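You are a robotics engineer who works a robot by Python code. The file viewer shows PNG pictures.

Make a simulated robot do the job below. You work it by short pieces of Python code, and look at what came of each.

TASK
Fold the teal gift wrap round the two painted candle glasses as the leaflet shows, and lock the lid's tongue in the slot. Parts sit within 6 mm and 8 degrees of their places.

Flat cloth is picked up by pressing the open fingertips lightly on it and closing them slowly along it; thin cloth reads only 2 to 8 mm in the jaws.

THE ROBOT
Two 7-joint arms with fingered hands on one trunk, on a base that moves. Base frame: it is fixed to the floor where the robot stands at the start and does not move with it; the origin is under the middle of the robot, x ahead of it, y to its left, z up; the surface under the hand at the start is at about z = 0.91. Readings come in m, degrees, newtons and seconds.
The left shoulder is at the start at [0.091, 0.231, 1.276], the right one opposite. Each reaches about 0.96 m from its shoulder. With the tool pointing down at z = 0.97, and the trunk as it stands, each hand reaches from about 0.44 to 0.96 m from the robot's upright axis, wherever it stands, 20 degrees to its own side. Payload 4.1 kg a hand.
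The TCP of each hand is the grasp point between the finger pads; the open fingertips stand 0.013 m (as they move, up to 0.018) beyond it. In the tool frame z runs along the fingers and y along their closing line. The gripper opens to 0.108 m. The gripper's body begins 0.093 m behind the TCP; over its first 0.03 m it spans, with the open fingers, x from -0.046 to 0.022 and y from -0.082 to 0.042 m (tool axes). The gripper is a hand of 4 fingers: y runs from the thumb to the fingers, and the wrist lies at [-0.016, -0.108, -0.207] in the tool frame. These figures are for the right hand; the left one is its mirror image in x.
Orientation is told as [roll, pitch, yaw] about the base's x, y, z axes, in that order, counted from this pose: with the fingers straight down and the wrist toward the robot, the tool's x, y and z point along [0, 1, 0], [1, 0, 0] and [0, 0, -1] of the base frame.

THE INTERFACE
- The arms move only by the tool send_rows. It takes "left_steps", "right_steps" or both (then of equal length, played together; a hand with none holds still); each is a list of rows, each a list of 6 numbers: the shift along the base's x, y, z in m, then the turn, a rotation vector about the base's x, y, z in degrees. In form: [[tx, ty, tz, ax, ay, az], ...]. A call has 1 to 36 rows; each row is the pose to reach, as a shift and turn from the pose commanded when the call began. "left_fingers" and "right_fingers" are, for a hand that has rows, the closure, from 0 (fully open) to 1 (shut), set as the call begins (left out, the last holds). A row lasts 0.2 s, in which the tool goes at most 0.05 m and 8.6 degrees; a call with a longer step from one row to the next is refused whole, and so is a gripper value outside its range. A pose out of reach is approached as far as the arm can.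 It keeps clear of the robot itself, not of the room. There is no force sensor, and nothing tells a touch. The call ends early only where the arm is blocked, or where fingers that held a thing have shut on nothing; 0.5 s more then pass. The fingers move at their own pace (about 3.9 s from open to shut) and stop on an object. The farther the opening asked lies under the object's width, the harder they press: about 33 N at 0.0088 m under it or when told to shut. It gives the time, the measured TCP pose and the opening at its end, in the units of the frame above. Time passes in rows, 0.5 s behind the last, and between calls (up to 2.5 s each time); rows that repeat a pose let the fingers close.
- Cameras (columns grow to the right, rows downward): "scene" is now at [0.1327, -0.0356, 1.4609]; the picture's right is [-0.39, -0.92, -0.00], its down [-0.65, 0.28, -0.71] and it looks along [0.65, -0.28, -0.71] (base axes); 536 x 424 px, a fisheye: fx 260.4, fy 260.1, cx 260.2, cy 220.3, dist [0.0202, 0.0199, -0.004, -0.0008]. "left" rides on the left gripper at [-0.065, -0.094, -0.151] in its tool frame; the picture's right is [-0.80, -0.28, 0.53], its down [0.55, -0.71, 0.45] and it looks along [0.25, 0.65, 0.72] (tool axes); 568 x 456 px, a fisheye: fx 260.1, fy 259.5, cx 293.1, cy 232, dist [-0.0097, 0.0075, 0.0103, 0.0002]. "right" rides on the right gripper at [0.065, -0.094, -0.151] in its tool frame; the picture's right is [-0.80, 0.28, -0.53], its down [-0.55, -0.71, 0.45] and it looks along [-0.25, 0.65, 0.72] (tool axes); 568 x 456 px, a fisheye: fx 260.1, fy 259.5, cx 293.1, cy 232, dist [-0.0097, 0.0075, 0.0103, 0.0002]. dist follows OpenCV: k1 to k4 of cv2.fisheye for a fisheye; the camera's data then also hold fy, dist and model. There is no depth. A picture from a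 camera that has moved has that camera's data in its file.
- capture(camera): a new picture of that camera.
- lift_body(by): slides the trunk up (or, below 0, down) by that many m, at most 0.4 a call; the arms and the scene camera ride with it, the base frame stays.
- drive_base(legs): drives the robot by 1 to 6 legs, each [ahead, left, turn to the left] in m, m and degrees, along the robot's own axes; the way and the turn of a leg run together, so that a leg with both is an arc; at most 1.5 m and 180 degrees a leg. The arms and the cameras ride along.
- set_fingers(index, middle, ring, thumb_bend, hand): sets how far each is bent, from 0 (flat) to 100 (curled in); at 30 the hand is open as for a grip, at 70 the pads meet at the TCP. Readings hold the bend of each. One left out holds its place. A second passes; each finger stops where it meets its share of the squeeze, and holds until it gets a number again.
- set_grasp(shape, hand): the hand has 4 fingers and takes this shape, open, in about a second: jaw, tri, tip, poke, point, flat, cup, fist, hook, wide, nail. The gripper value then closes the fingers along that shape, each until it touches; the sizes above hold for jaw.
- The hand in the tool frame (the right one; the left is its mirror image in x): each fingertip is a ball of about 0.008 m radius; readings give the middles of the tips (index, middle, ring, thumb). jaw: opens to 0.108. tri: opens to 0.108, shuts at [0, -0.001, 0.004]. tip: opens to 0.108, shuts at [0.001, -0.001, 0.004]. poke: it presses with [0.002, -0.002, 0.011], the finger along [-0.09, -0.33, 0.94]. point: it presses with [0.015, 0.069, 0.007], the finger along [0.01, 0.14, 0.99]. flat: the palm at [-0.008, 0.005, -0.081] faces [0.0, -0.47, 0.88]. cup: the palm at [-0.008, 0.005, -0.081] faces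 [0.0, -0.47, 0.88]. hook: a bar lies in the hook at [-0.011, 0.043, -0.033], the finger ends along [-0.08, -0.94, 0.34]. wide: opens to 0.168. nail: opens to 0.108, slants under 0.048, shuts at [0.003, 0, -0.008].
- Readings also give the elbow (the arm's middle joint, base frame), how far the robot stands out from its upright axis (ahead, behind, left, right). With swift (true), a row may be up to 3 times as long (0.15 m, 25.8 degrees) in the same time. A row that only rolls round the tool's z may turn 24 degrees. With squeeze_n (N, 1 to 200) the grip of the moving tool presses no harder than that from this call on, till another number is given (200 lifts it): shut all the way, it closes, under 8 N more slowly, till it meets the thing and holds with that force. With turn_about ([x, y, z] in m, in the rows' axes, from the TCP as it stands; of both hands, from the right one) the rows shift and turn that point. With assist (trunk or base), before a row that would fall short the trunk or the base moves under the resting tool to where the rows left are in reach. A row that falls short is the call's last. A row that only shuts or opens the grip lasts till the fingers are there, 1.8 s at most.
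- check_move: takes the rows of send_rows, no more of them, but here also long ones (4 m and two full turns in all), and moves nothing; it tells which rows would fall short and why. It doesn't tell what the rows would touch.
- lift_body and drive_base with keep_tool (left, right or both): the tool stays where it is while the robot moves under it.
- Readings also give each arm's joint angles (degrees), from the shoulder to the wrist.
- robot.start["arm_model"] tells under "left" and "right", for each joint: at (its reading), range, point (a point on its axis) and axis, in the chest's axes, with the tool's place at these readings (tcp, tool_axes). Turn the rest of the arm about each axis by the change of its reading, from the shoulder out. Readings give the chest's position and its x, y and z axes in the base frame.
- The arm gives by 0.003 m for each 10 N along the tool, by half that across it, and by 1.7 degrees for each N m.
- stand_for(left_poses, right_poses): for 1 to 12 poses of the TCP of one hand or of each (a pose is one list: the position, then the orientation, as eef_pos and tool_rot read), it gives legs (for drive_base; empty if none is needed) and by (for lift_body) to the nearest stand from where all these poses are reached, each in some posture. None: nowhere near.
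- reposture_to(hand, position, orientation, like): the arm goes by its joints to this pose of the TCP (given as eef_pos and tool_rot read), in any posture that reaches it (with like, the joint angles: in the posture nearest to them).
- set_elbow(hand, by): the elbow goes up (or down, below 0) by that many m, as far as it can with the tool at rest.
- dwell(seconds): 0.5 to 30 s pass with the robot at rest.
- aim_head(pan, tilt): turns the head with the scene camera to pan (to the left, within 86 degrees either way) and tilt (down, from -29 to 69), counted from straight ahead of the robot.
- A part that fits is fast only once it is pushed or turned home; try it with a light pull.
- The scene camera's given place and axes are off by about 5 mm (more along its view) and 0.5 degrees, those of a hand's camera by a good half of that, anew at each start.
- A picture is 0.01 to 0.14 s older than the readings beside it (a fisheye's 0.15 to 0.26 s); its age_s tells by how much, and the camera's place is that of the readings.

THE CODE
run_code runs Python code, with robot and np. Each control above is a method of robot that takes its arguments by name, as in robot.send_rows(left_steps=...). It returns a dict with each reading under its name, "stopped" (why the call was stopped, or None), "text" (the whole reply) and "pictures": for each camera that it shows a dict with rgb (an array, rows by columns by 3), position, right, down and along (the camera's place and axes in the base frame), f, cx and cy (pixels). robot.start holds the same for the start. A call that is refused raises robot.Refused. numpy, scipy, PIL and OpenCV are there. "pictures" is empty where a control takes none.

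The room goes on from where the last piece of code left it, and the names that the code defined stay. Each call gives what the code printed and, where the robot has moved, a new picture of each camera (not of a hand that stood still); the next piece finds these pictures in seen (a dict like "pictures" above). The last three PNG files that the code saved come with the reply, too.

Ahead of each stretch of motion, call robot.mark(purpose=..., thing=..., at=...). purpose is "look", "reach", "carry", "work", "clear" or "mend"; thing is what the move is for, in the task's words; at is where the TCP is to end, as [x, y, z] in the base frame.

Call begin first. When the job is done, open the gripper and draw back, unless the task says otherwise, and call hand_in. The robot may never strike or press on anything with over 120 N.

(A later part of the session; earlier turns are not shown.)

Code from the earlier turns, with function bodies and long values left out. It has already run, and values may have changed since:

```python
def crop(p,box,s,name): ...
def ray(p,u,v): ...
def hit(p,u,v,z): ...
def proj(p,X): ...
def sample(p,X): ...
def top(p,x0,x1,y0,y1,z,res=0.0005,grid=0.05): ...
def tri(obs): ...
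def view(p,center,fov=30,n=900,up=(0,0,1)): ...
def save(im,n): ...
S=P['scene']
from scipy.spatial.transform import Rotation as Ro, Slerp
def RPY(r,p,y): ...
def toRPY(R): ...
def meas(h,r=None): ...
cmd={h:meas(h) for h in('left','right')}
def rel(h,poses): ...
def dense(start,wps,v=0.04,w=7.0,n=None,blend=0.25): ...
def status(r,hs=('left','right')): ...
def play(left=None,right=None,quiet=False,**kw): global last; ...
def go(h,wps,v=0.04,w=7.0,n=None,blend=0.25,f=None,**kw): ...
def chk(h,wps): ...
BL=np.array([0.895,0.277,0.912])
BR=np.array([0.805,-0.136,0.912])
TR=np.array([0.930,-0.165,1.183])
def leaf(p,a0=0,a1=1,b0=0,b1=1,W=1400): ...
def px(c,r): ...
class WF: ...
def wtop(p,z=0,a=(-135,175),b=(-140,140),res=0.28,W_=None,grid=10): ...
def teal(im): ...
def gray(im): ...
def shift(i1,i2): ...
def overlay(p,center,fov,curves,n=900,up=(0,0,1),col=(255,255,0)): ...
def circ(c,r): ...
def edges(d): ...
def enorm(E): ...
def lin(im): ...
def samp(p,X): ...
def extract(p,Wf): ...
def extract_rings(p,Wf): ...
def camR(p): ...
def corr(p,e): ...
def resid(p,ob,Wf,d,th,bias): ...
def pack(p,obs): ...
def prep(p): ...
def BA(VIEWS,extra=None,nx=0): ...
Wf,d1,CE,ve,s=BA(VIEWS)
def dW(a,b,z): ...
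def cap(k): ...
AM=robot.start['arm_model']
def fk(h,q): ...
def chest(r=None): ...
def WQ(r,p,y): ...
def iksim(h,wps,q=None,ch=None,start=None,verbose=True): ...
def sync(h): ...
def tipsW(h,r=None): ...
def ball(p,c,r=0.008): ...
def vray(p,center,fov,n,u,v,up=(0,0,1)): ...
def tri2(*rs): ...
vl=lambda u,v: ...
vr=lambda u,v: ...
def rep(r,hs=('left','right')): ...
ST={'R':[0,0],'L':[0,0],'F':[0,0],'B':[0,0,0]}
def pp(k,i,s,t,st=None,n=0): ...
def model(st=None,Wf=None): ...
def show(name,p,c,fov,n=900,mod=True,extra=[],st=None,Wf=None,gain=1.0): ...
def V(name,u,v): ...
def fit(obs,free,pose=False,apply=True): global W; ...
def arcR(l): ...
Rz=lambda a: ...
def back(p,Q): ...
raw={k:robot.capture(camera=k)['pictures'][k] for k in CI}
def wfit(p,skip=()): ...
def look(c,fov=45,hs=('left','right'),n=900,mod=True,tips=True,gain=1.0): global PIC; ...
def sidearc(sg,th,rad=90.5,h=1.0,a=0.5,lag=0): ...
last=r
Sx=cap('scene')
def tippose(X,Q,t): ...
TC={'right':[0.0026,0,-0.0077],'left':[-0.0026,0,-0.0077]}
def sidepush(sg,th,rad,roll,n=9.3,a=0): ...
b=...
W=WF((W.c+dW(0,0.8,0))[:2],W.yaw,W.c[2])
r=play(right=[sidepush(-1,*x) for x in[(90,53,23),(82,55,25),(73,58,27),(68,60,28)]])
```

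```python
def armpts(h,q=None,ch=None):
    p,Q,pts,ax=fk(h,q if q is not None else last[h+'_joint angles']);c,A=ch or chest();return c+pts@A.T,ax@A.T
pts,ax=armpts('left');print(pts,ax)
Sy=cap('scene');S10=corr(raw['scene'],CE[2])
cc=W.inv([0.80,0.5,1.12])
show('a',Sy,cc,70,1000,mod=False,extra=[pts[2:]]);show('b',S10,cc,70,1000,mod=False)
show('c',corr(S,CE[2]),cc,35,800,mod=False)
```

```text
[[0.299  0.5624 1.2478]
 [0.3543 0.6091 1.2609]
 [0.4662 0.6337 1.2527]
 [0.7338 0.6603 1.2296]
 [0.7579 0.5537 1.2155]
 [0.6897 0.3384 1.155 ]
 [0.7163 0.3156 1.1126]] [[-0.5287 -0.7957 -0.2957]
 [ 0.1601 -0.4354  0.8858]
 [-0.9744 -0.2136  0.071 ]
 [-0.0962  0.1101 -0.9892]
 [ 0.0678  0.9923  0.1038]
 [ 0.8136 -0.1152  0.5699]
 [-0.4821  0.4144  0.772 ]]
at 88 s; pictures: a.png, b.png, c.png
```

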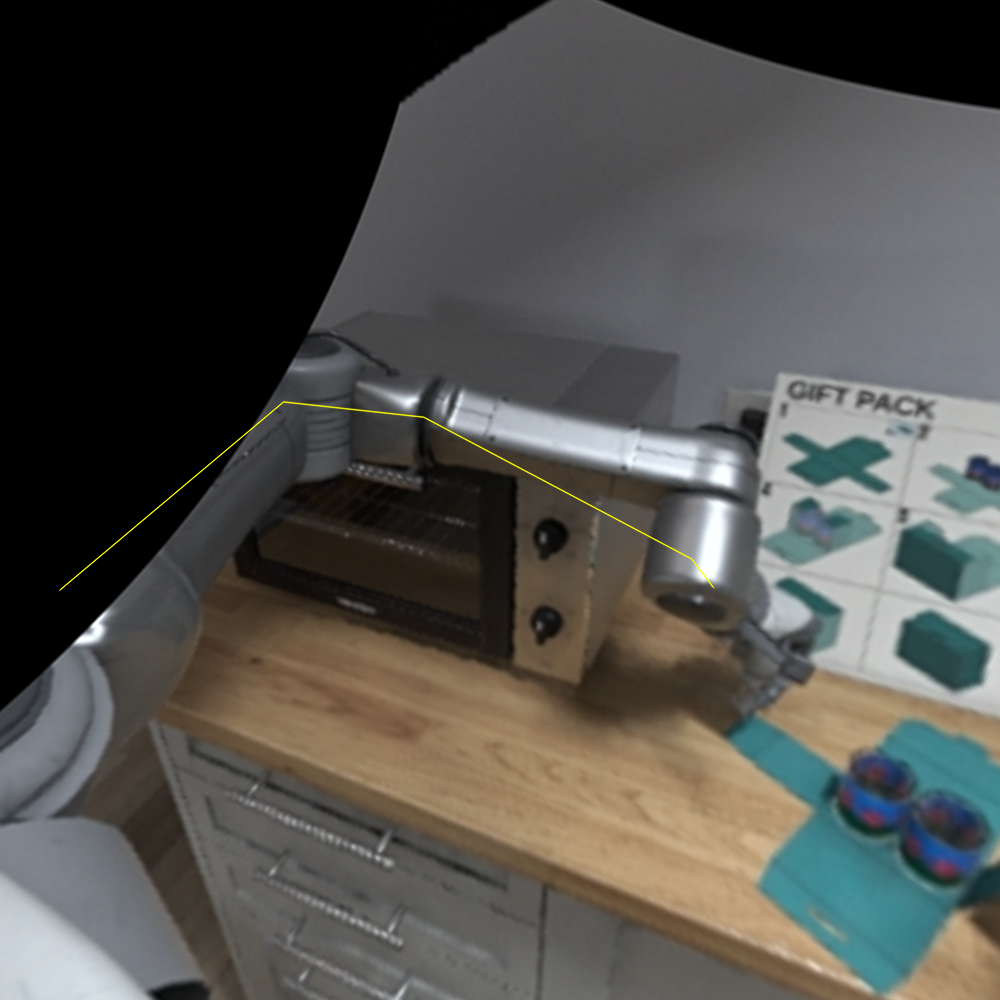

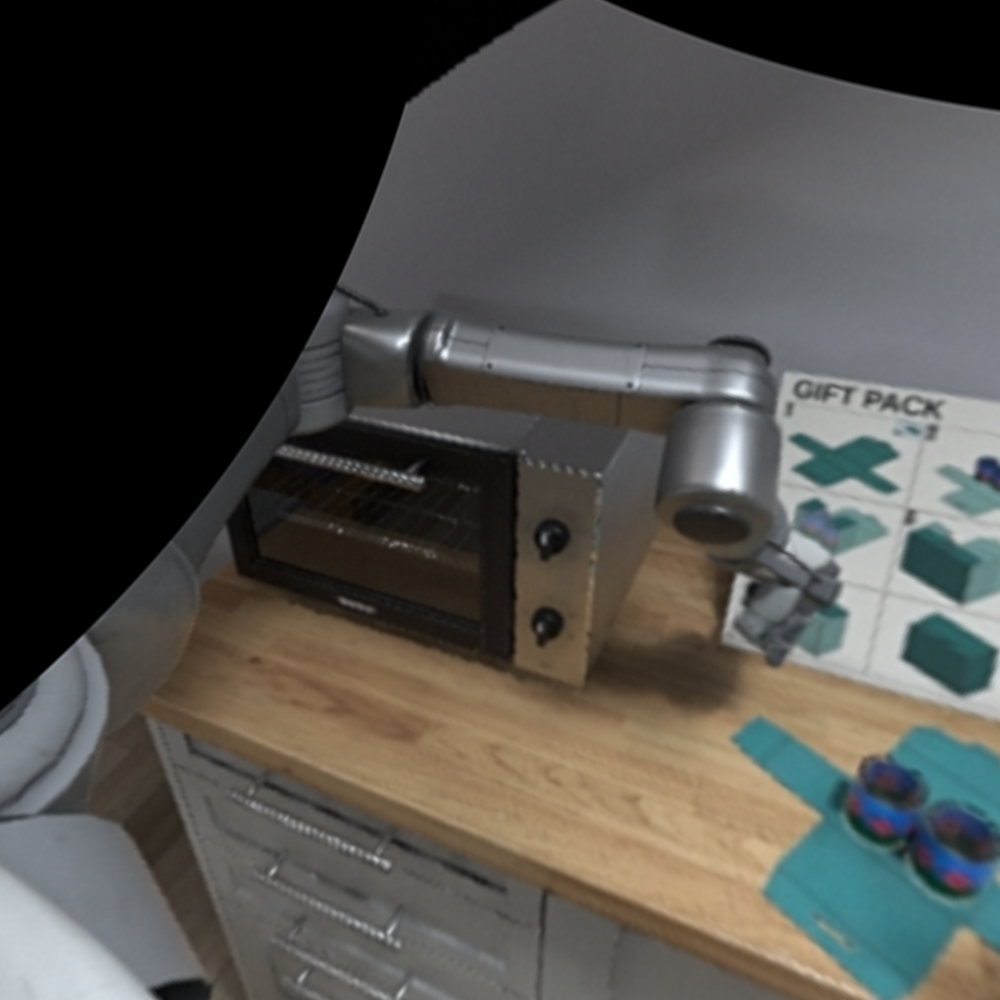

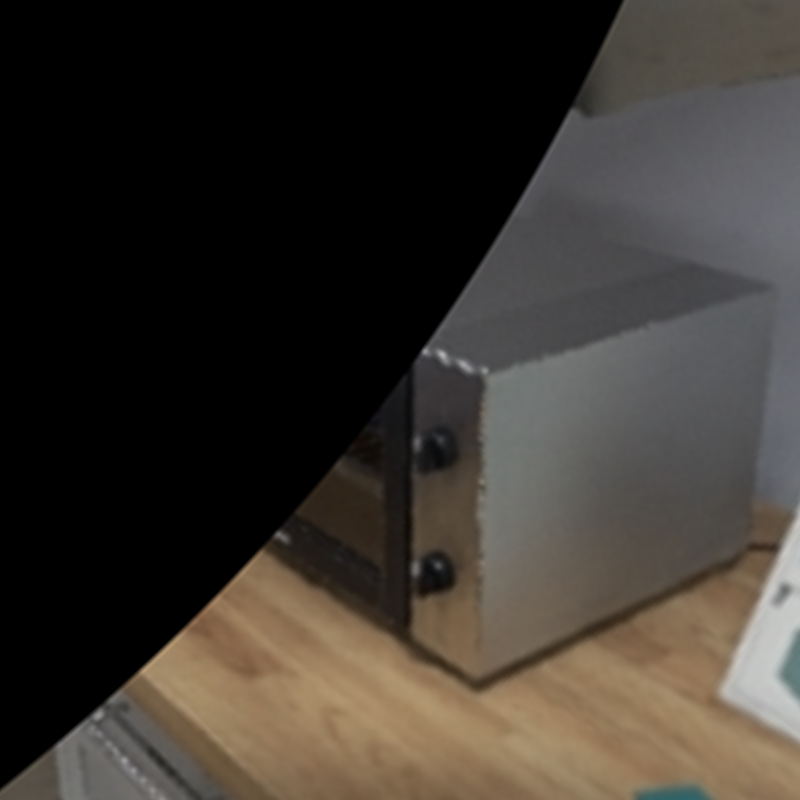

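```python
print('oven corner',tri2(V('b',601,476),V('c',485,375)),'handle end',V('b',422,484))
robot.mark(purpose='mend',thing='left arm clear of the oven',at=list(W(0,135,62)))
b=[sidepush(-1,*x) for x in[(62,63,32),(52,70,38),(42,78,44),(36,84,47)]]
r=play(left=dense(cmd['left'],[(W(0,135,62),WQ(0,-1,0))],n=4),right=b,left_fingers=0.56);rep(r)
ST['R']=[52,0]
look((0,-70,35),50,('right','scene'))
```

```text
oven corner (array([0.7794, 0.4111, 1.1658]), [np.float64(0.1), np.float64(0.1)]) handle end (array([0.2659, 0.3875, 1.4505]), array([ 0.8206,  0.2832, -0.4964]))
t 89.9 stopped None
left [0.765, 0.2463, 0.9717] [-0.2, -0.8, -39.5] w 0.0483 err mm [ 2.5  1.2 -1.6] bend [58.0, 93.0, 95.0, 31.0] q [69.8, 59.4, -69.1, 107.3, -127.9, 66.1, -115.5] elb [0.7384, 0.6559, 1.2408]
right [0.5958, 0.0436, 0.9469] [46.8, -0.3, -39.4] w 0.0001 err mm [-0.8  0.1  0.9] bend [74.0, 98.0, 99.0, 29.0] q [54.0, 64.7, -86.7, 118.4, -4.3, -29.8, 143.7] elb [0.1199, -0.1597, 1.1727]
left TCP [  1.2 137.5  60.4] cmd [ -0. 135.  62.] rpy [-0.2 -0.8 -0. ] idx [ 32.1 137.7  67.7] th [-31.9 139.2  69.7] [  0.2  31.   -6.8   1.6 -32.9  -9.7]
right TCP [  -0.7 -126.5   35.6] cmd [   0.  -126.1   34.7] rpy [46.8 -0.3  0.1] idx [   6.5 -129.9   43.6] th [  -7.2 -130.5   43.5] [ 3.5  7.2 -7.9  3.1 -6.5 -8.3]
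at 90 s; pictures: scene, right, left, a.png, b.png
```

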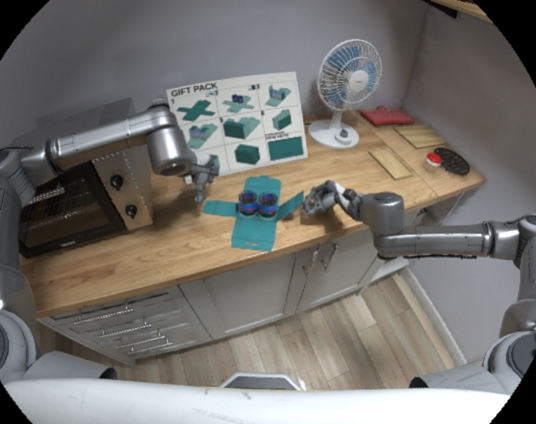

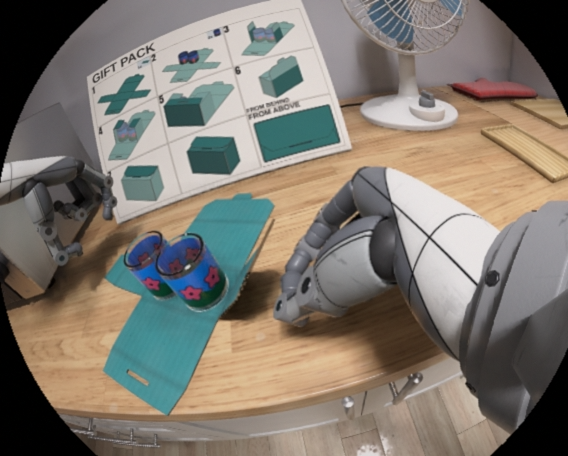

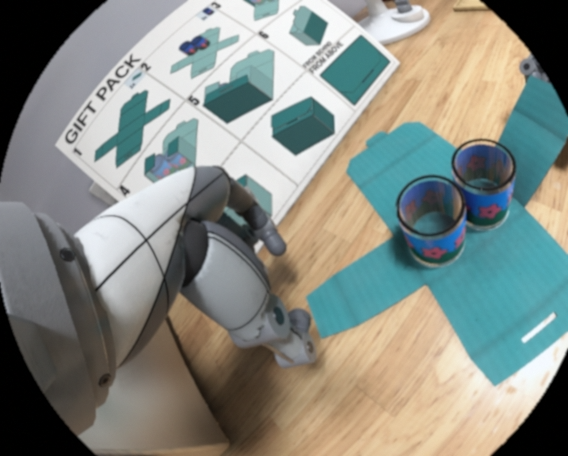

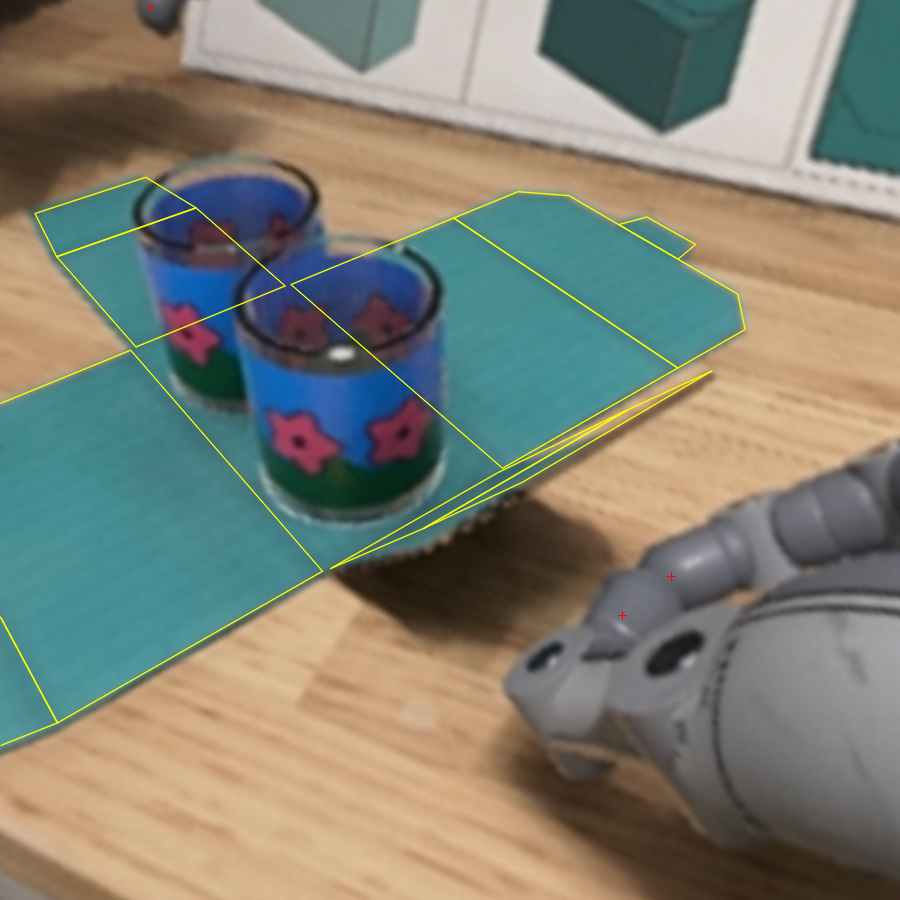

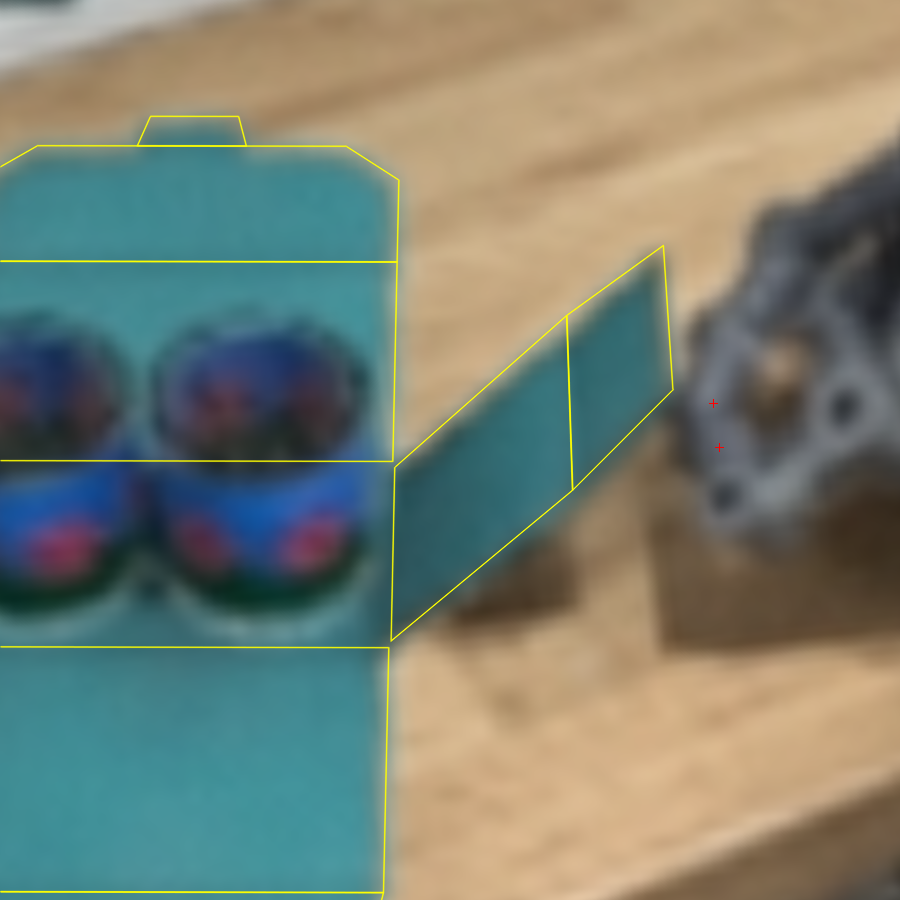

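```python
ST['R']=[49,7]
OV=np.array([0.779,0.411,1.166]);OVn=np.array([0.978,-0.208,0]);OVt=np.array([0.208,0.978,0])
def d_oven(X):
    d=np.atleast_2d(X)-OV;u=d@OVn;v=d@OVt
    return np.sqrt(np.minimum(u+np.where((d[:,2]<-0.0)&(v>0.02),0.03,0),0)**2+np.minimum(v,0)**2+np.maximum(d[:,2],0)**2)
LN=np.cross(BR-BL,TR-BR);LN/=np.linalg.norm(LN)
def d_leaf(X):
    d=np.atleast_2d(X)-BL;e1=(BR-BL);e2=TR-BR
    u=np.clip(d@e1/(e1@e1),0,1);v=np.clip(d@e2/(e2@e2),0,1);return np.linalg.norm(d-u[:,None]*e1-v[:,None]*e2,axis=1)
def armline(h,q,ch):
    pts,ax=armpts(h,q,ch);a5=ax[4]*np.sign(ax[4]@(pts[5]-pts[4]));k=pts[4]+a5*((pts[5]-pts[4])@a5)
    segs=[(pts[2],pts[3]),(pts[3],pts[4]),(pts[4],k),(k,pts[5]+(pts[5]-k)*0.3),(pts[5],pts[6])]
    return np.concatenate([np.linspace(a,b,8) for a,b in segs]),pts
def rot(a,t):
    K=np.array([[0,-a[2],a[1]],[a[2],0,-a[0]],[-a[1],a[0],0]]);return np.eye(3)+np.sin(t)*K+(1-np.cos(t))*K@K
AMn={h:{k:np.array(v,float) for k,v in AM[h].items()} for h in AM}
def fk(h,q):
    m=AMn[h];Rt=np.eye(3);t=np.zeros(3);pts=[];ax=[]
    for i in range(7):
        a=Rt@m['axis'][i];a/=np.linalg.norm(a);p=Rt@m['point'][i]+t;pts.append(p);ax.append(a)
        Ri=rot(a,np.radians(q[i]-m['at'][i]));Rt=Ri@Rt;t=Ri@(t-p)+p
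    return Rt@m['tcp']+t,Rt@m['tool_axes'].T,np.array(pts),np.array(ax)
QN={'left':np.array([72,55,-72,100,-115,60,-120.]),'right':np.array([80,45,-95,105,40,-65,100.])}
def ik(h,pose,ch,q=None):
    q=QN[h].copy() if q is None else np.array(q,float);c,A=ch;rg=AMn[h]['range']
    for it in range(45):
        p,Q,pts,ax=fk(h,q);e=np.r_[A.T@(pose[0]-c)-p,Ro.from_matrix(A.T@pose[1]@Q.T).as_rotvec()*0.3]
        J=np.vstack([np.cross(ax,p-pts).T,ax.T*0.3]);Ji=J.T@np.linalg.inv(J@J.T+1e-4*np.eye(6))
        z=np.zeros(7);z[2]=(QN[h][2]-q[2])*0.3*(it<35)
        dq=np.degrees(Ji@e)+(np.eye(7)-Ji@J)@z;dq*=min(1,12/np.abs(dq).max());q=q+dq;q[3]=max(q[3],22)
    return q,np.linalg.norm(e)
Wkeep=W;W=WF((W.c+dW(-22,0,0))[:2],W.yaw,W.c[2])
PT=[-0.015,0.068,-0.001];TH=[0,-0.031,-0.009]
KP={'left':{'hold':tippose((-10,65,50),WQ(-15,-25,0),PT),'fr0':tippose((-118,45,50),WQ(0,-25,0),PT),'fr1':tippose((-21,50,78),WQ(0,-25,0),PT)},
'right':{'drag':(W(-137,0,2),WQ(0,5,25)),'sc0':tippose((-122,-45,-11),WQ(0,-25,60),TH),'sc1':tippose((-53,-40,84),WQ(0,-25,60),TH),'R1':(W(153,0,0),WQ(0,0,90)),'R2':(W(55,0,120),WQ(-60,0,90)),
'R4':(W(135,0,2),WQ(0,0,0)),'R5':(W(0,147,0),WQ(0,0,0)),'R6':(W(0,56,90),WQ(70,0,0)),'R7':(W(12,-70,95),WQ(0,-20,90)),'R8':(W(12,0,78),WQ(0,0,90)),'R9':(W(110,-45,40),WQ(55,0,0)),'R10':(W(-5,-30,80),WQ(40,0,0))}}
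W=Wkeep
for bx,by,hd,hz in[(0.153,0.458,-33.6,1.25),(0.10,0.30,-25,1.25),(0.09,0.18,-15,1.25),(0.08,0.25,-15,1.30)]:
    ch=(np.array([bx,by,hz]),Rz(hd));print('STAND',bx,by,hd,hz)
    for h in KP:
        for nm,ps in KP[h].items():
            q,e=ik(h,ps,ch);rg=AMn[h]['range'];ln,pts=armline(h,q,ch)
            print('  ',h[0],nm.ljust(5),q.round(),'e%.3f'%e,'marg %.0f'%np.minimum(q-rg[:,0],rg[:,1]-q).min(),'oven %.2f leaf %.2f trunk %.2f'%(d_oven(ln).min(),d_leaf(ln).min(),np.linalg.norm(ln[16:,:2]-ch[0][:2],axis=1).min()))
```

```text
STAND 0.153 0.458 -33.6 1.25
   l hold  [  52.   61.  -72.  135. -177.   65.  -81.] e0.000 marg -13 oven 0.10 leaf 0.35 trunk 0.40
   l fr0   [  45.   47.  -73.  151. -187.  105.  -96.] e0.000 marg -23 oven 0.11 leaf 0.43 trunk 0.27
   l fr1   [  59.   51.  -72.  139. -172.   93.  -90.] e0.000 marg -8 oven 0.07 leaf 0.40 trunk 0.35
   r drag  [ 73.  32. -95. 131.  32. -84. 103.] e0.000 marg 13 oven 0.33 leaf 0.42 trunk 0.33
   r sc0   [ 55.  50. -96. 123. -20. -36.  87.] e0.000 marg 21 oven 0.43 leaf 0.43 trunk 0.40
   r sc1   [ 71.  54. -95. 123.  -4. -30.  87.] e0.000 marg 21 oven 0.41 leaf 0.40 trunk 0.47
   r R1    [ 86.  24. -93.  54. 133. -46. -56.] e0.000 marg 31 oven 0.39 leaf 0.15 trunk 0.60
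   r R2    [ 76.  44. -96. 117.  -4. -52.  30.] e0.000 marg 27 oven 0.35 leaf 0.37 trunk 0.46
   r R4    [ 81.  27. -95.  87.  45. -67. 100.] e0.000 marg 48 oven 0.30 leaf 0.21 trunk 0.55
   r R5    [ 84.   9. -95.  89.  46. -81. 114.] e0.000 marg 32 oven 0.14 leaf 0.26 trunk 0.46
   r R6    [ 60.  43. -90. 107. -31. -34. 184.] e0.000 marg -12 oven 0.38 leaf 0.34 trunk 0.48
   r R7    [  83.   57. -105.   98.   -5.   24.   81.] e0.000 marg 42 oven 0.48 leaf 0.34 trunk 0.62
   r R8    [ 92.  43. -96. 104. 103. -32. -12.] e0.000 marg 40 oven 0.36 leaf 0.30 trunk 0.55
   r R9    [ 60.  50. -87.  94. -11. -17. 159.] e0.000 marg 13 oven 0.47 leaf 0.28 trunk 0.58
   r R10   [ 71.  53. -95. 125.  10. -50. 142.] e0.000 marg 19 oven 0.42 leaf 0.39 trunk 0.45
STAND 0.1 0.3 -25 1.25
   l hold  [  48.   78.  -72.  133. -179.   39.  -81.] e0.000 marg -15 oven 0.17 leaf 0.35 trunk 0.47
   l fr0   [  40.   76.  -72.  155. -187.   72.  -91.] e0.000 marg -23 oven 0.25 leaf 0.47 trunk 0.35
   l fr1   [  55.   73.  -72.  142. -172.   66.  -92.] e0.000 marg -8 oven 0.22 leaf 0.40 trunk 0.41
   r drag  [ 79.  15. -95. 121.  40. -91. 117.] e0.000 marg 23 oven 0.33 leaf 0.42 trunk 0.32
   r sc0   [ 55.  32. -96. 122. -15. -60.  87.] e0.000 marg 22 oven 0.43 leaf 0.43 trunk 0.32
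   r sc1   [ 73.  39. -95. 124.  -1. -54.  92.] e0.000 marg 20 oven 0.41 leaf 0.40 trunk 0.40
   r R1    [ 86.  24. -95.  68. 115. -34. -28.] e0.000 marg 47 oven 0.40 leaf 0.15 trunk 0.58
   r R2    [ 79.  29. -96. 115.   2. -71.  33.] e0.000 marg 29 oven 0.35 leaf 0.37 trunk 0.41
   r R4    [ 83.  18. -95.  83.  48. -76. 110.] e0.000 marg 39 oven 0.30 leaf 0.21 trunk 0.52
   r R5    [ 88.  -6. -95.  70.  54. -83. 116.] e0.000 marg 17 oven 0.14 leaf 0.26 trunk 0.46
   r R6    [ 63.  30. -94. 107. -22. -56. 179.] e0.000 marg -7 oven 0.38 leaf 0.34 trunk 0.42
   r R7    [  84.   52. -103.  115.   30.   -6.   54.] e0.000 marg 29 oven 0.48 leaf 0.34 trunk 0.51
   r R8    [ 92.  35. -95. 106.  77. -32.  21.] e0.000 marg 38 oven 0.36 leaf 0.30 trunk 0.51
   r R9    [ 64.  44. -94. 103. -10. -40. 166.] e0.000 marg 6 oven 0.47 leaf 0.28 trunk 0.51
   r R10   [ 73.  39. -95. 125.  11. -72. 151.] e0.000 marg 19 oven 0.42 leaf 0.39 trunk 0.39
STAND 0.09 0.18 -15 1.25
   l hold  [  46.   82.  -69.  124. -171.   17.  -93.] e0.000 marg -7 oven 0.18 leaf 0.35 trunk 0.52
   l fr0   [  38.   90.  -72.  149. -190.   45.  -88.] e0.000 marg -26 oven 0.31 leaf 0.47 trunk 0.43
   l fr1   [  53.   82.  -72.  138. -171.   44.  -97.] e0.000 marg -7 oven 0.24 leaf 0.40 trunk 0.46
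   r drag  [ 83.   7. -95. 113.  46. -94. 127.] e0.000 marg 21 oven 0.33 leaf 0.41 trunk 0.32
   r sc0   [ 55.  21. -97. 119. -14. -77.  91.] e0.000 marg 25 oven 0.43 leaf 0.41 trunk 0.29
   r sc1   [ 74.  31. -95. 125.   1. -72.  97.] e0.000 marg 19 oven 0.41 leaf 0.40 trunk 0.36
   r R1    [ 84.  30. -96.  82.  88. -29.   6.] e0.000 marg 51 oven 0.42 leaf 0.15 trunk 0.57
   r R2    [ 81.  23. -97. 114.   7. -85.  39.] e0.000 marg 30 oven 0.35 leaf 0.37 trunk 0.39
   r R4    [ 83.  17. -95.  85.  50. -83. 119.] e0.000 marg 32 oven 0.30 leaf 0.21 trunk 0.51
   r R5    [ 89. -12. -95.  57.  59. -85. 119.] e0.000 marg 11 oven 0.14 leaf 0.26 trunk 0.45
   r R6    [ 63.  23. -94. 107. -19. -72. 179.] e0.000 marg -7 oven 0.38 leaf 0.34 trunk 0.39
   r R7    [ 77.  51. -96. 122.  16. -24.  69.] e0.000 marg 22 oven 0.48 leaf 0.34 trunk 0.47
   r R8    [ 90.  34. -95. 109.  61. -37.  44.] e0.000 marg 35 oven 0.36 leaf 0.30 trunk 0.48
   r R9    [ 63.  41. -94. 110.  -9. -59. 168.] e0.000 marg 4 oven 0.47 leaf 0.28 trunk 0.46
   r R10   [ 73.  30. -94. 126.  14. -88. 159.] e0.000 marg 13 oven 0.42 leaf 0.39 trunk 0.35
STAND 0.08 0.25 -15 1.3
   l hold  [  46.   68.  -70.  118. -174.   24.  -94.] e0.000 marg -10 oven 0.18 leaf 0.35 trunk 0.50
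   l fr0   [  37.   73.  -72.  142. -189.   54.  -96.] e0.000 marg -25 oven 0.30 leaf 0.47 trunk 0.39
   l fr1   [  51.   66.  -72.  131. -175.   51. -100.] e0.000 marg -11 oven 0.24 leaf 0.40 trunk 0.44
   r drag  [ 71.  16. -96. 115.  34. -94. 119.] e0.000 marg 21 oven 0.33 leaf 0.42 trunk 0.33
   r sc0   [ 49.  31. -96. 116. -21. -64.  91.] e0.000 marg 28 oven 0.43 leaf 0.43 trunk 0.32
   r sc1   [ 65.  39. -95. 122.  -8. -61.  95.] e0.000 marg 22 oven 0.41 leaf 0.40 trunk 0.39
   r R1    [  87.   28. -126.   61.    0.   21.  101.] e0.000 marg 21 oven 0.42 leaf 0.15 trunk 0.61
   r R2    [ 71.  30. -96. 112.  -3. -77.  35.] e0.000 marg 32 oven 0.35 leaf 0.37 trunk 0.42
   r R4    [ 76.  22. -95.  83.  44. -78. 115.] e0.000 marg 37 oven 0.30 leaf 0.21 trunk 0.53
   r R5    [ 81.  -4. -95.  63.  50. -83. 118.] e0.000 marg 19 oven 0.14 leaf 0.26 trunk 0.47
   r R6    [ 57.  31. -94. 103. -27. -61. 183.] e0.000 marg -11 oven 0.38 leaf 0.34 trunk 0.42
   r R7    [ 71.  56. -97. 115.  11. -12.  67.] e0.000 marg 29 oven 0.48 leaf 0.34 trunk 0.51
   r R8    [ 83.  39. -95. 107.  61. -34.  35.] e0.000 marg 37 oven 0.36 leaf 0.30 trunk 0.51
   r R9    [ 58.  46. -94. 101. -17. -46. 173.] e0.000 marg -1 oven 0.47 leaf 0.28 trunk 0.50
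   r R10   [ 64.  39. -95. 123.   5. -78. 155.] e0.000 marg 17 oven 0.42 leaf 0.39 trunk 0.38
at 90 s; pictures: none, as the robot has not moved
```

```python
def ev(h,nm,ps,ch,q=None):
    q,e=ik(h,ps,ch,q);rg=AMn[h]['range'];ln,pts=armline(h,q,ch)
    print('  ',h[0],str(nm).ljust(14),q.round(),'e%.3f'%e,'marg %.0f'%np.minimum(q-rg[:,0],rg[:,1]-q).min(),'oven %.2f leaf %.2f trunk %.2f'%(d_oven(ln).min(),d_leaf(ln).min(),np.linalg.norm(ln[16:,:2]-ch[0][:2],axis=1).min()),pts[3].round(2));return q
W=WF((Wkeep.c+dW(-22,0,0))[:2],W.yaw,W.c[2])
for bx,by,hd,hz in[(0.07,0.22,-20,1.25),(0.06,0.28,-25,1.25)]:
  ch=(np.array([bx,by,hz]),Rz(hd));print(bx,by,hd)
  for q3 in(-72,-95):
    QN['left'][2]=q3
    for rp in[(-15,-20,-20),(-25,-15,-10),(0,-20,-35)]:
        for X in[(-10,65,50),(-118,45,50),(-21,50,78)]: ev('left',rp,tippose(X,WQ(*rp),PT),ch)
QN['left'][2]=-72;W=Wkeep
```

```text
0.07 0.22 -20
   l (-15, -20, -20) [  35.   79.  -67.  106.  -29.   13. -249.] e0.000 marg -77 oven 0.11 leaf 0.30 trunk 0.62 [0.47 0.71 1.2 ]
   l (-15, -20, -20) [  61.   95.  -91.  128. -179.   -4.  -88.] e0.000 marg -15 oven 0.18 leaf 0.40 trunk 0.55 [0.45 0.73 1.32]
   l (-15, -20, -20) [  37.   83.  -68.  111.  -33.   12. -243.] e0.000 marg -71 oven 0.13 leaf 0.33 trunk 0.60 [0.46 0.72 1.22]
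   l (-25, -15, -10) [  36.   80.  -68.  107.  -34.   13. -231.] e0.000 marg -59 oven 0.12 leaf 0.31 trunk 0.61 [0.47 0.71 1.2 ]
   l (-25, -15, -10) [  67.   94.  -98.  128. -176.   -2.  -78.] e0.000 marg -12 oven 0.18 leaf 0.41 trunk 0.54 [0.45 0.72 1.32]
   l (-25, -15, -10) [  39.   83.  -69.  112.  -39.   11. -223.] e0.000 marg -51 oven 0.13 leaf 0.33 trunk 0.59 [0.47 0.72 1.23]
   l (0, -20, -35)  [  39.   79.  -69.  104.  -34.   16. -260.] e0.000 marg -88 oven 0.10 leaf 0.30 trunk 0.63 [0.48 0.7  1.21]
   l (0, -20, -35)  [  73.   94. -103.  128. -187.   -3.  -96.] e0.000 marg -23 oven 0.19 leaf 0.40 trunk 0.56 [0.46 0.72 1.33]
   l (0, -20, -35)  [  42.   83.  -70.  109.  -38.   15. -253.] e0.000 marg -81 oven 0.11 leaf 0.32 trunk 0.61 [0.47 0.71 1.23]
   l (-15, -20, -20) [  79.   81. -106.  109. -163.  -10.  -96.] e0.000 marg 1 oven 0.10 leaf 0.30 trunk 0.62 [0.53 0.65 1.32]
   l (-15, -20, -20) [  68.   94. -100.  123. -159.   -8. -109.] e0.000 marg 5 oven 0.17 leaf 0.40 trunk 0.55 [0.46 0.72 1.32]
   l (-15, -20, -20) [  85.   83. -110.  114. -163.   -8.  -94.] e0.000 marg 1 oven 0.12 leaf 0.33 trunk 0.60 [0.52 0.66 1.34]
   l (-25, -15, -10) [  43.   82.  -79.  112.  -10.    7. -253.] e0.000 marg -81 oven 0.12 leaf 0.31 trunk 0.61 [0.48 0.71 1.22]
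   l (-25, -15, -10) [  71.   94. -103.  125. -159.   -6.  -96.] e0.000 marg 5 oven 0.17 leaf 0.41 trunk 0.54 [0.46 0.72 1.33]
   l (-25, -15, -10) [  46.   85.  -80.  116.  -16.    5. -246.] e0.000 marg -74 oven 0.14 leaf 0.33 trunk 0.59 [0.47 0.71 1.25]
   l (0, -20, -35)  [  84.   80. -110.  109. -171.  -10. -104.] e0.000 marg -7 oven 0.10 leaf 0.30 trunk 0.63 [0.53 0.64 1.33]
   l (0, -20, -35)  [  77.   93. -107.  125. -171.   -6. -111.] e0.000 marg -7 oven 0.16 leaf 0.40 trunk 0.56 [0.46 0.71 1.34]
   l (0, -20, -35)  [  91.   82. -114.  114. -171.   -8. -101.] e0.000 marg -7 oven 0.12 leaf 0.32 trunk 0.61 [0.52 0.65 1.36]
0.06 0.28 -25
   l (-15, -20, -20) [  35.   78.  -66.  106.  -38.    9. -238.] e0.000 marg -66 oven 0.11 leaf 0.30 trunk 0.61 [0.5  0.73 1.19]
   l (-15, -20, -20) [  57.   93.  -87.  125. -153.   -1. -113.] e0.000 marg 11 oven 0.16 leaf 0.40 trunk 0.53 [0.49 0.75 1.3 ]
   l (-15, -20, -20) [  39.   82.  -68.  111.  -45.    8. -227.] e0.000 marg -55 oven 0.11 leaf 0.33 trunk 0.59 [0.5  0.74 1.22]
   l (-25, -15, -10) [  37.   79.  -68.  107.  -44.    9. -217.] e0.000 marg -45 oven 0.11 leaf 0.31 trunk 0.60 [0.5  0.73 1.2 ]
   l (-25, -15, -10) [  59.   93.  -90.  125. -146.    0. -107.] e0.000 marg 18 oven 0.17 leaf 0.41 trunk 0.52 [0.49 0.75 1.31]
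   l (-25, -15, -10) [  42.   83.  -70.  111.  -54.    8. -204.] e0.000 marg -32 oven 0.11 leaf 0.33 trunk 0.58 [0.51 0.73 1.23]
   l (0, -20, -35)  [  40.   79.  -69.  104.  -41.   12. -249.] e0.000 marg -77 oven 0.09 leaf 0.30 trunk 0.62 [0.51 0.72 1.21]
   l (0, -20, -35)  [  71.   92. -100.  126. -161.   -0. -119.] e0.000 marg 3 oven 0.16 leaf 0.40 trunk 0.54 [0.5  0.73 1.33]
   l (0, -20, -35)  [  43.   82.  -70.  109.  -48.   11. -239.] e0.000 marg -67 oven 0.09 leaf 0.32 trunk 0.59 [0.51 0.73 1.23]
   l (-15, -20, -20) [  78.   80. -105.  108. -152.   -6. -106.] e0.000 marg 12 oven 0.08 leaf 0.30 trunk 0.60 [0.55 0.67 1.31]
   l (-15, -20, -20) [  60.   92.  -93.  122. -136.   -5. -131.] e0.000 marg 22 oven 0.16 leaf 0.40 trunk 0.53 [0.49 0.74 1.31]
   l (-15, -20, -20) [  83.   82. -108.  113. -149.   -4. -106.] e0.000 marg 15 oven 0.11 leaf 0.33 trunk 0.58 [0.55 0.68 1.34]
   l (-25, -15, -10) [  80.   80. -108.  109. -150.   -5.  -95.] e0.000 marg 14 oven 0.08 leaf 0.31 trunk 0.59 [0.55 0.67 1.32]
   l (-25, -15, -10) [  61.   92.  -95.  123. -131.   -3. -123.] e0.000 marg 21 oven 0.16 leaf 0.41 trunk 0.52 [0.49 0.74 1.31]
   l (-25, -15, -10) [  85.   82. -110.  114. -146.   -3.  -96.] e0.000 marg 18 oven 0.11 leaf 0.33 trunk 0.58 [0.55 0.67 1.34]
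   l (0, -20, -35)  [  84.   79. -110.  108. -161.   -6. -111.] e0.000 marg 3 oven 0.09 leaf 0.30 trunk 0.62 [0.56 0.66 1.33]
   l (0, -20, -35)  [  72.   92. -102.  124. -151.   -2. -129.] e0.000 marg 13 oven 0.15 leaf 0.40 trunk 0.54 [0.5  0.73 1.33]
   l (0, -20, -35)  [  90.   81. -114.  113. -158.   -4. -111.] e0.000 marg 6 oven 0.11 leaf 0.32 trunk 0.60 [0.55 0.66 1.36]
at 90 s; pictures: none, as the robot has not moved
```

```python
W=WF((Wkeep.c+dW(-22,0,0))[:2],W.yaw,W.c[2])
for bx,by,hd,hz in[(0.09,0.19,-18,1.25)]:
  ch=(np.array([bx,by,hz]),Rz(hd));print(bx,by,hd)
  for rp in[(-10,-10,0),(0,-10,10),(-10,-15,5)]:
        for X in[(-10,65,50),(-118,45,50),(-21,50,78),(-150,200,100)]: ev('left',rp,tippose(X,WQ(*rp),PT),ch)
  for nm,ps in KP['right'].items(): ev('right',nm,ps,ch)
W=Wkeep
Sz=cap('scene');Lz=cap('left');Rz_=cap('right')
save(np.hstack([wtop(p,-1,(-190,-60),(-130,110),0.4) for p in(Sz,Rz_)]),'a.png')
for k,p in(('left',Lz),('right',Rz_),('scene',Sz)): print(k,wfit(p,skip=range(17,22)))
print('leaflet',W.inv(BL),W.inv(BR),W.inv(TR),'oven',W.inv(OV))
save(wtop(Lz,-1,(100,280),(-160,160),0.4,grid=20),'b.png')
```

```text
0.09 0.19 -18
   l (-10, -10, 0)  [  54.   85.  -72.  122. -130.   28. -125.] e0.000 marg 22 oven 0.15 leaf 0.35 trunk 0.51 [0.49 0.68 1.27]
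   l (-10, -10, 0)  [  47.   97.  -72.  140. -149.   28. -107.] e0.000 marg 4 oven 0.25 leaf 0.45 trunk 0.46 [0.43 0.72 1.31]
   l (-10, -10, 0)  [  58.   87.  -72.  127. -129.   31. -123.] e0.000 marg 17 oven 0.17 leaf 0.38 trunk 0.49 [0.49 0.69 1.29]
   l (-10, -10, 0)  [  84.  117. -128.  134.   31.   -1. -303.] e0.000 marg -131 oven 0.20 leaf 0.48 trunk 0.56 [0.32 0.75 1.37]
   l (0, -10, 10)   [  59.   78.  -72.  134. -148.   58. -103.] e0.000 marg 10 oven 0.21 leaf 0.38 trunk 0.45 [0.53 0.65 1.26]
   l (0, -10, 10)   [  51.   87.  -72.  151. -158.   63.  -95.] e0.000 marg -7 oven 0.30 leaf 0.48 trunk 0.39 [0.48 0.7  1.27]
   l (0, -10, 10)   [  63.   79.  -72.  138. -144.   62. -102.] e0.000 marg 6 oven 0.23 leaf 0.41 trunk 0.43 [0.53 0.65 1.28]
   l (0, -10, 10)   [  48.  115.  -72.  132. -133.   19. -123.] e0.000 marg 12 oven 0.23 leaf 0.49 trunk 0.52 [0.34 0.74 1.39]
   l (-10, -15, 5)  [  53.   84.  -72.  129. -152.   34. -102.] e0.000 marg 12 oven 0.19 leaf 0.36 trunk 0.49 [0.49 0.68 1.26]
   l (-10, -15, 5)  [  44.   95.  -72.  147. -169.   38.  -88.] e0.000 marg -5 oven 0.29 leaf 0.46 trunk 0.44 [0.43 0.72 1.3 ]
   l (-10, -15, 5)  [  57.   86.  -72.  134. -149.   38. -101.] e0.000 marg 10 oven 0.21 leaf 0.39 trunk 0.47 [0.49 0.68 1.28]
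   l (-10, -15, 5)  [  16.  116.  -46.  128. -164.    0.  -88.] e0.000 marg 0 oven 0.22 leaf 0.48 trunk 0.58 [0.35 0.73 1.4 ]
   r drag           [ 83.   6. -95. 113.  46. -93. 125.] e0.000 marg 22 oven 0.33 leaf 0.42 trunk 0.32 [ 0.48 -0.09  1.19]
   r sc0            [ 56.  20. -97. 118. -14. -74.  90.] e0.000 marg 26 oven 0.43 leaf 0.43 trunk 0.29 [ 0.38 -0.21  1.05]
   r sc1            [ 74.  29. -95. 123.   1. -69.  96.] e0.000 marg 21 oven 0.41 leaf 0.40 trunk 0.36 [ 0.42 -0.25  1.18]
   r R1             [ 85.  26. -96.  78.  93. -30.  -0.] e0.000 marg 49 oven 0.42 leaf 0.15 trunk 0.57 [ 0.45 -0.21  1.25]
   r R2             [ 82.  21. -97. 112.   7. -83.  38.] e0.000 marg 32 oven 0.35 leaf 0.37 trunk 0.39 [ 0.46 -0.18  1.21]
   r R4             [ 84.  14. -95.  83.  50. -82. 117.] e0.000 marg 33 oven 0.30 leaf 0.21 trunk 0.51 [ 0.47 -0.14  1.21]
   r R5             [ 90. -15. -95.  55.  58. -83. 117.] e0.000 marg 8 oven 0.14 leaf 0.26 trunk 0.44 [0.46 0.06 1.2 ]
   r R6             [ 64.  22. -94. 106. -19. -69. 178.] e0.000 marg -6 oven 0.38 leaf 0.34 trunk 0.39 [ 0.41 -0.21  1.1 ]
   r R7             [ 78.  48. -96. 120.  19. -21.  67.] e0.000 marg 24 oven 0.48 leaf 0.34 trunk 0.47 [ 0.36 -0.34  1.25]
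   r R8             [ 91.  31. -95. 107.  64. -36.  41.] e0.000 marg 37 oven 0.36 leaf 0.30 trunk 0.48 [ 0.44 -0.23  1.3 ]
   r R9             [ 64.  39. -94. 108.  -8. -56. 167.] e0.000 marg 5 oven 0.47 leaf 0.28 trunk 0.46 [ 0.36 -0.31  1.14]
   r R10            [ 74.  29. -94. 124.  14. -85. 158.] e0.000 marg 14 oven 0.42 leaf 0.39 trunk 0.35 [ 0.42 -0.24  1.18]
left (array([ 0.646 , -1.3806,  0.0778]), 121, np.float64(0.2992064472575407))
right (array([-1.689 , -0.6003,  0.3467]), 137, np.float64(0.5530027178157445))
scene (array([-1.4599, -0.0316,  0.2038]), 152, np.float64(0.32460981189441074))
leaflet [ 82.0382 243.8244   0.7349] [ 274.993  -132.2573    0.7349] [389.9378 -75.2161 271.7349] oven [-92.6811 273.576  254.7349]
at 90 s; pictures: a.png, b.png
```

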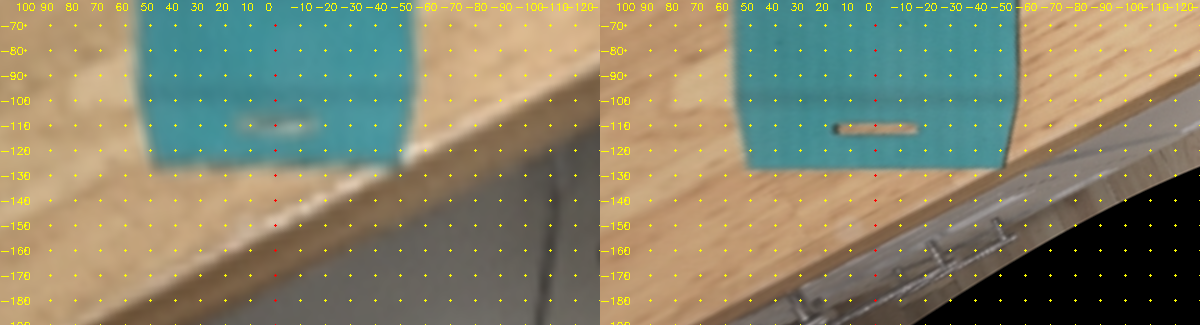

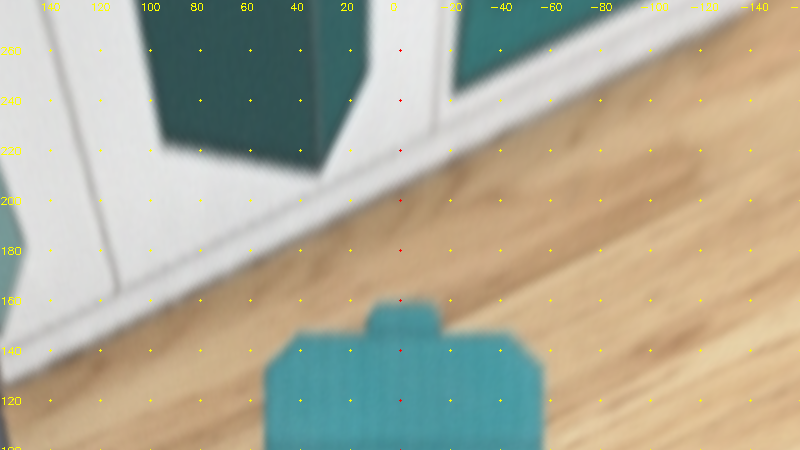

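```python
W=WF((Wkeep.c+dW(-24,0,0))[:2],W.yaw,W.c[2])
for bx,by,hd,hz in[(0.07,0.22,-20,1.25),(0.08,0.27,-22,1.25),(0.08,0.27,-22,1.31)]:
  ch=(np.array([bx,by,hz]),Rz(hd));print(bx,by,hd,hz)
  for t,l in[(0,0),(25,0),(50,5),(80,20)]: ev('left',t,sidearc(1,t,lag=l),ch)
  for X in[(-50,45,8),(-10,125,70),(-10,65,50),(-118,45,50),(-21,50,78)]: ev('left',X,tippose(X,WQ(-8,-8,3),PT),ch)
  for nm,ps in KP['right'].items():
      if nm not in('R5','R6'): ev('right',nm,ps,ch)
W=Wkeep
```

```text
0.07 0.22 -20 1.25
   l 0              [  59.   71.  -72.   98. -115.   39. -149.] e0.000 marg 23 oven 0.06 leaf 0.25 trunk 0.60 [0.54 0.64 1.23]
   l 25             [  66.   66.  -72.  111. -140.   68. -136.] e0.000 marg 24 oven 0.15 leaf 0.30 trunk 0.53 [0.57 0.59 1.24]
   l 50             [  69.   56.  -72.  117. -154.   94. -140.] e0.000 marg 10 oven 0.17 leaf 0.33 trunk 0.48 [0.6  0.53 1.23]
   l 80             [  69.   44.  -73.  119. -166.  113. -147.] e0.000 marg -2 oven 0.18 leaf 0.35 trunk 0.44 [0.61 0.46 1.19]
   l (-50, 45, 8)   [  51.   80.  -72.  129. -147.   41. -107.] e0.000 marg 15 oven 0.21 leaf 0.38 trunk 0.47 [0.5  0.69 1.24]
   l (-10, 125, 70) [  57.   88.  -72.  115. -116.   28. -137.] e0.000 marg 29 oven 0.13 leaf 0.35 trunk 0.55 [0.48 0.71 1.29]
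   l (-10, 65, 50)  [  58.   81.  -72.  123. -133.   38. -118.] e0.000 marg 21 oven 0.16 leaf 0.36 trunk 0.50 [0.51 0.68 1.27]
   l (-118, 45, 50) [  51.   92.  -72.  141. -147.   40. -104.] e0.000 marg 3 oven 0.26 leaf 0.46 trunk 0.44 [0.45 0.73 1.3 ]
   l (-21, 50, 78)  [  61.   83.  -72.  127. -131.   41. -115.] e0.000 marg 17 oven 0.19 leaf 0.39 trunk 0.49 [0.5  0.68 1.28]
   r drag           [ 83.   8. -95. 112.  45. -90. 121.] e0.000 marg 25 oven 0.33 leaf 0.42 trunk 0.34 [ 0.45 -0.09  1.2 ]
   r sc0            [ 58.  23. -96. 117. -12. -68.  90.] e0.000 marg 27 oven 0.43 leaf 0.43 trunk 0.32 [ 0.35 -0.2   1.07]
   r sc1            [ 75.  32. -95. 120.   2. -62.  95.] e0.000 marg 24 oven 0.41 leaf 0.40 trunk 0.39 [ 0.38 -0.24  1.19]
   r R1             [ 86.  22. -95.  68. 108. -32. -16.] e0.000 marg 45 oven 0.41 leaf 0.15 trunk 0.57 [ 0.43 -0.17  1.25]
   r R2             [ 82.  23. -96. 109.   6. -77.  36.] e0.000 marg 35 oven 0.35 leaf 0.37 trunk 0.42 [ 0.42 -0.18  1.22]
   r R4             [ 84.  13. -95.  77.  51. -78. 112.] e0.000 marg 36 oven 0.30 leaf 0.21 trunk 0.52 [ 0.44 -0.11  1.21]
   r R7             [ 80.  48. -97. 115.  25. -15.  61.] e0.000 marg 29 oven 0.48 leaf 0.34 trunk 0.50 [ 0.33 -0.31  1.26]
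   r R8             [ 92.  31. -95. 102.  72. -34.  31.] e0.000 marg 42 oven 0.36 leaf 0.30 trunk 0.50 [ 0.41 -0.2   1.3 ]
   r R9             [ 65.  39. -94. 103.  -8. -49. 167.] e0.000 marg 5 oven 0.47 leaf 0.28 trunk 0.49 [ 0.33 -0.28  1.15]
   r R10            [ 75.  31. -95. 121.  14. -79. 156.] e0.000 marg 16 oven 0.42 leaf 0.39 trunk 0.38 [ 0.39 -0.24  1.19]
0.08 0.27 -22 1.25
   l 0              [  61.   68.  -72.  100. -121.   44. -140.] e0.000 marg 32 oven 0.06 leaf 0.25 trunk 0.58 [0.58 0.65 1.23]
   l 25             [  68.   61.  -72.  111. -141.   74. -133.] e0.000 marg 23 oven 0.13 leaf 0.30 trunk 0.52 [0.6  0.6  1.24]
   l 50             [  70.   50.  -72.  115. -154.   98. -138.] e0.000 marg 10 oven 0.15 leaf 0.33 trunk 0.47 [0.62 0.53 1.22]
   l 80             [  71.   39.  -73.  115. -165.  116. -146.] e0.000 marg -1 oven 0.16 leaf 0.35 trunk 0.44 [0.63 0.46 1.19]
   l (-50, 45, 8)   [  53.   75.  -72.  131. -150.   49. -102.] e0.000 marg 13 oven 0.21 leaf 0.38 trunk 0.44 [0.55 0.7  1.22]
   l (-10, 125, 70) [  59.   84.  -72.  119. -126.   35. -123.] e0.000 marg 25 oven 0.13 leaf 0.35 trunk 0.53 [0.52 0.72 1.28]
   l (-10, 65, 50)  [  60.   76.  -72.  125. -138.   45. -110.] e0.000 marg 19 oven 0.17 leaf 0.36 trunk 0.48 [0.55 0.69 1.26]
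   l (-118, 45, 50) [  54.   85.  -72.  144. -150.   51.  -97.] e0.000 marg -0 oven 0.27 leaf 0.46 trunk 0.41 [0.51 0.74 1.27]
   l (-21, 50, 78)  [  64.   78.  -72.  129. -136.   49. -107.] e0.000 marg 15 oven 0.19 leaf 0.39 trunk 0.46 [0.55 0.69 1.27]
   r drag           [ 81.  14. -95. 117.  42. -90. 118.] e0.000 marg 25 oven 0.33 leaf 0.42 trunk 0.33 [ 0.43 -0.09  1.19]
   r sc0            [ 57.  29. -96. 120. -14. -63.  89.] e0.000 marg 24 oven 0.43 leaf 0.43 trunk 0.33 [ 0.32 -0.2   1.07]
   r sc1            [ 74.  37. -95. 122.  -0. -57.  94.] e0.000 marg 22 oven 0.41 leaf 0.40 trunk 0.40 [ 0.35 -0.23  1.2 ]
   r R1             [ 86.  24. -95.  67. 113. -34. -24.] e0.000 marg 47 oven 0.40 leaf 0.15 trunk 0.58 [ 0.42 -0.14  1.25]
   r R2             [ 80.  28. -96. 112.   4. -73.  35.] e0.000 marg 32 oven 0.35 leaf 0.37 trunk 0.42 [ 0.4  -0.17  1.21]
   r R4             [ 83.  17. -95.  80.  49. -76. 110.] e0.000 marg 39 oven 0.30 leaf 0.21 trunk 0.53 [ 0.43 -0.1   1.21]
   r R7             [  82.   51. -100.  115.   29.   -9.   56.] e0.000 marg 29 oven 0.48 leaf 0.34 trunk 0.51 [ 0.31 -0.28  1.28]
   r R8             [ 92.  34. -95. 104.  76. -32.  25.] e0.000 marg 40 oven 0.36 leaf 0.30 trunk 0.51 [ 0.39 -0.19  1.3 ]
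   r R9             [ 65.  42. -94. 102.  -9. -43. 167.] e0.000 marg 5 oven 0.47 leaf 0.28 trunk 0.51 [ 0.31 -0.26  1.16]
   r R10            [ 74.  37. -95. 124.  13. -74. 153.] e0.000 marg 19 oven 0.42 leaf 0.39 trunk 0.39 [ 0.36 -0.23  1.19]
0.08 0.27 -22 1.31
   l 0              [  55.   64.  -72.   96. -127.   40. -139.] e0.000 marg 33 oven 0.06 leaf 0.25 trunk 0.58 [0.58 0.64 1.25]
   l 25             [  61.   58.  -72.  108. -148.   71. -132.] e0.000 marg 16 oven 0.14 leaf 0.30 trunk 0.52 [0.6  0.59 1.25]
   l 50             [  63.   47.  -72.  112. -161.   96. -138.] e0.000 marg 3 oven 0.16 leaf 0.33 trunk 0.47 [0.61 0.53 1.23]
   l 80             [  63.   36.  -74.  112. -174.  113. -147.] e0.000 marg -10 oven 0.17 leaf 0.35 trunk 0.44 [0.61 0.46 1.2 ]
   l (-50, 45, 8)   [  46.   70.  -72.  127. -158.   47. -101.] e0.000 marg 6 oven 0.21 leaf 0.38 trunk 0.44 [0.54 0.69 1.24]
   l (-10, 125, 70) [  53.   80.  -72.  117. -136.   34. -119.] e0.000 marg 27 oven 0.13 leaf 0.35 trunk 0.53 [0.53 0.72 1.3 ]
   l (-10, 65, 50)  [  53.   72.  -72.  122. -147.   44. -108.] e0.000 marg 17 oven 0.17 leaf 0.36 trunk 0.48 [0.55 0.69 1.27]
   l (-118, 45, 50) [  45.   80.  -72.  140. -160.   51.  -96.] e0.000 marg 4 oven 0.27 leaf 0.46 trunk 0.41 [0.52 0.73 1.28]
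   l (-21, 50, 78)  [  56.   73.  -72.  127. -145.   48. -105.] e0.000 marg 17 oven 0.19 leaf 0.39 trunk 0.46 [0.56 0.69 1.29]
   r drag           [ 70.  11. -96. 111.  32. -90. 113.] e0.000 marg 25 oven 0.33 leaf 0.42 trunk 0.33 [ 0.41 -0.08  1.18]
   r sc0            [ 50.  27. -96. 111. -21. -57.  89.] e0.000 marg 33 oven 0.43 leaf 0.43 trunk 0.33 [ 0.3  -0.19  1.09]
   r sc1            [ 66.  34. -95. 116.  -7. -54.  92.] e0.000 marg 28 oven 0.41 leaf 0.40 trunk 0.40 [ 0.34 -0.22  1.2 ]
   r R1             [  79.   18. -111.   41.  -24.   35.  111.] e0.000 marg 36 oven 0.42 leaf 0.15 trunk 0.59 [ 0.42 -0.12  1.24]
   r R2             [ 72.  25. -96. 107.  -4. -71.  33.] e0.000 marg 37 oven 0.35 leaf 0.37 trunk 0.42 [ 0.39 -0.17  1.22]
   r R4             [ 76.  13. -95.  74.  43. -74. 109.] e0.000 marg 36 oven 0.30 leaf 0.21 trunk 0.52 [ 0.43 -0.09  1.22]
   r R7             [  74.   48. -100.  109.   16.   -7.   62.] e0.000 marg 35 oven 0.48 leaf 0.34 trunk 0.52 [ 0.31 -0.28  1.28]
   r R8             [ 84.  32. -96. 101.  68. -32.  25.] e0.000 marg 43 oven 0.36 leaf 0.30 trunk 0.51 [ 0.4  -0.19  1.31]
   r R9             [ 59.  39. -94.  94. -17. -40. 171.] e0.000 marg 1 oven 0.47 leaf 0.28 trunk 0.51 [ 0.3  -0.25  1.17]
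   r R10            [ 65.  34. -95. 118.   5. -72. 151.] e0.000 marg 21 oven 0.42 leaf 0.39 trunk 0.39 [ 0.34 -0.22  1.2 ]
at 90 s; pictures: none, as the robot has not moved
```

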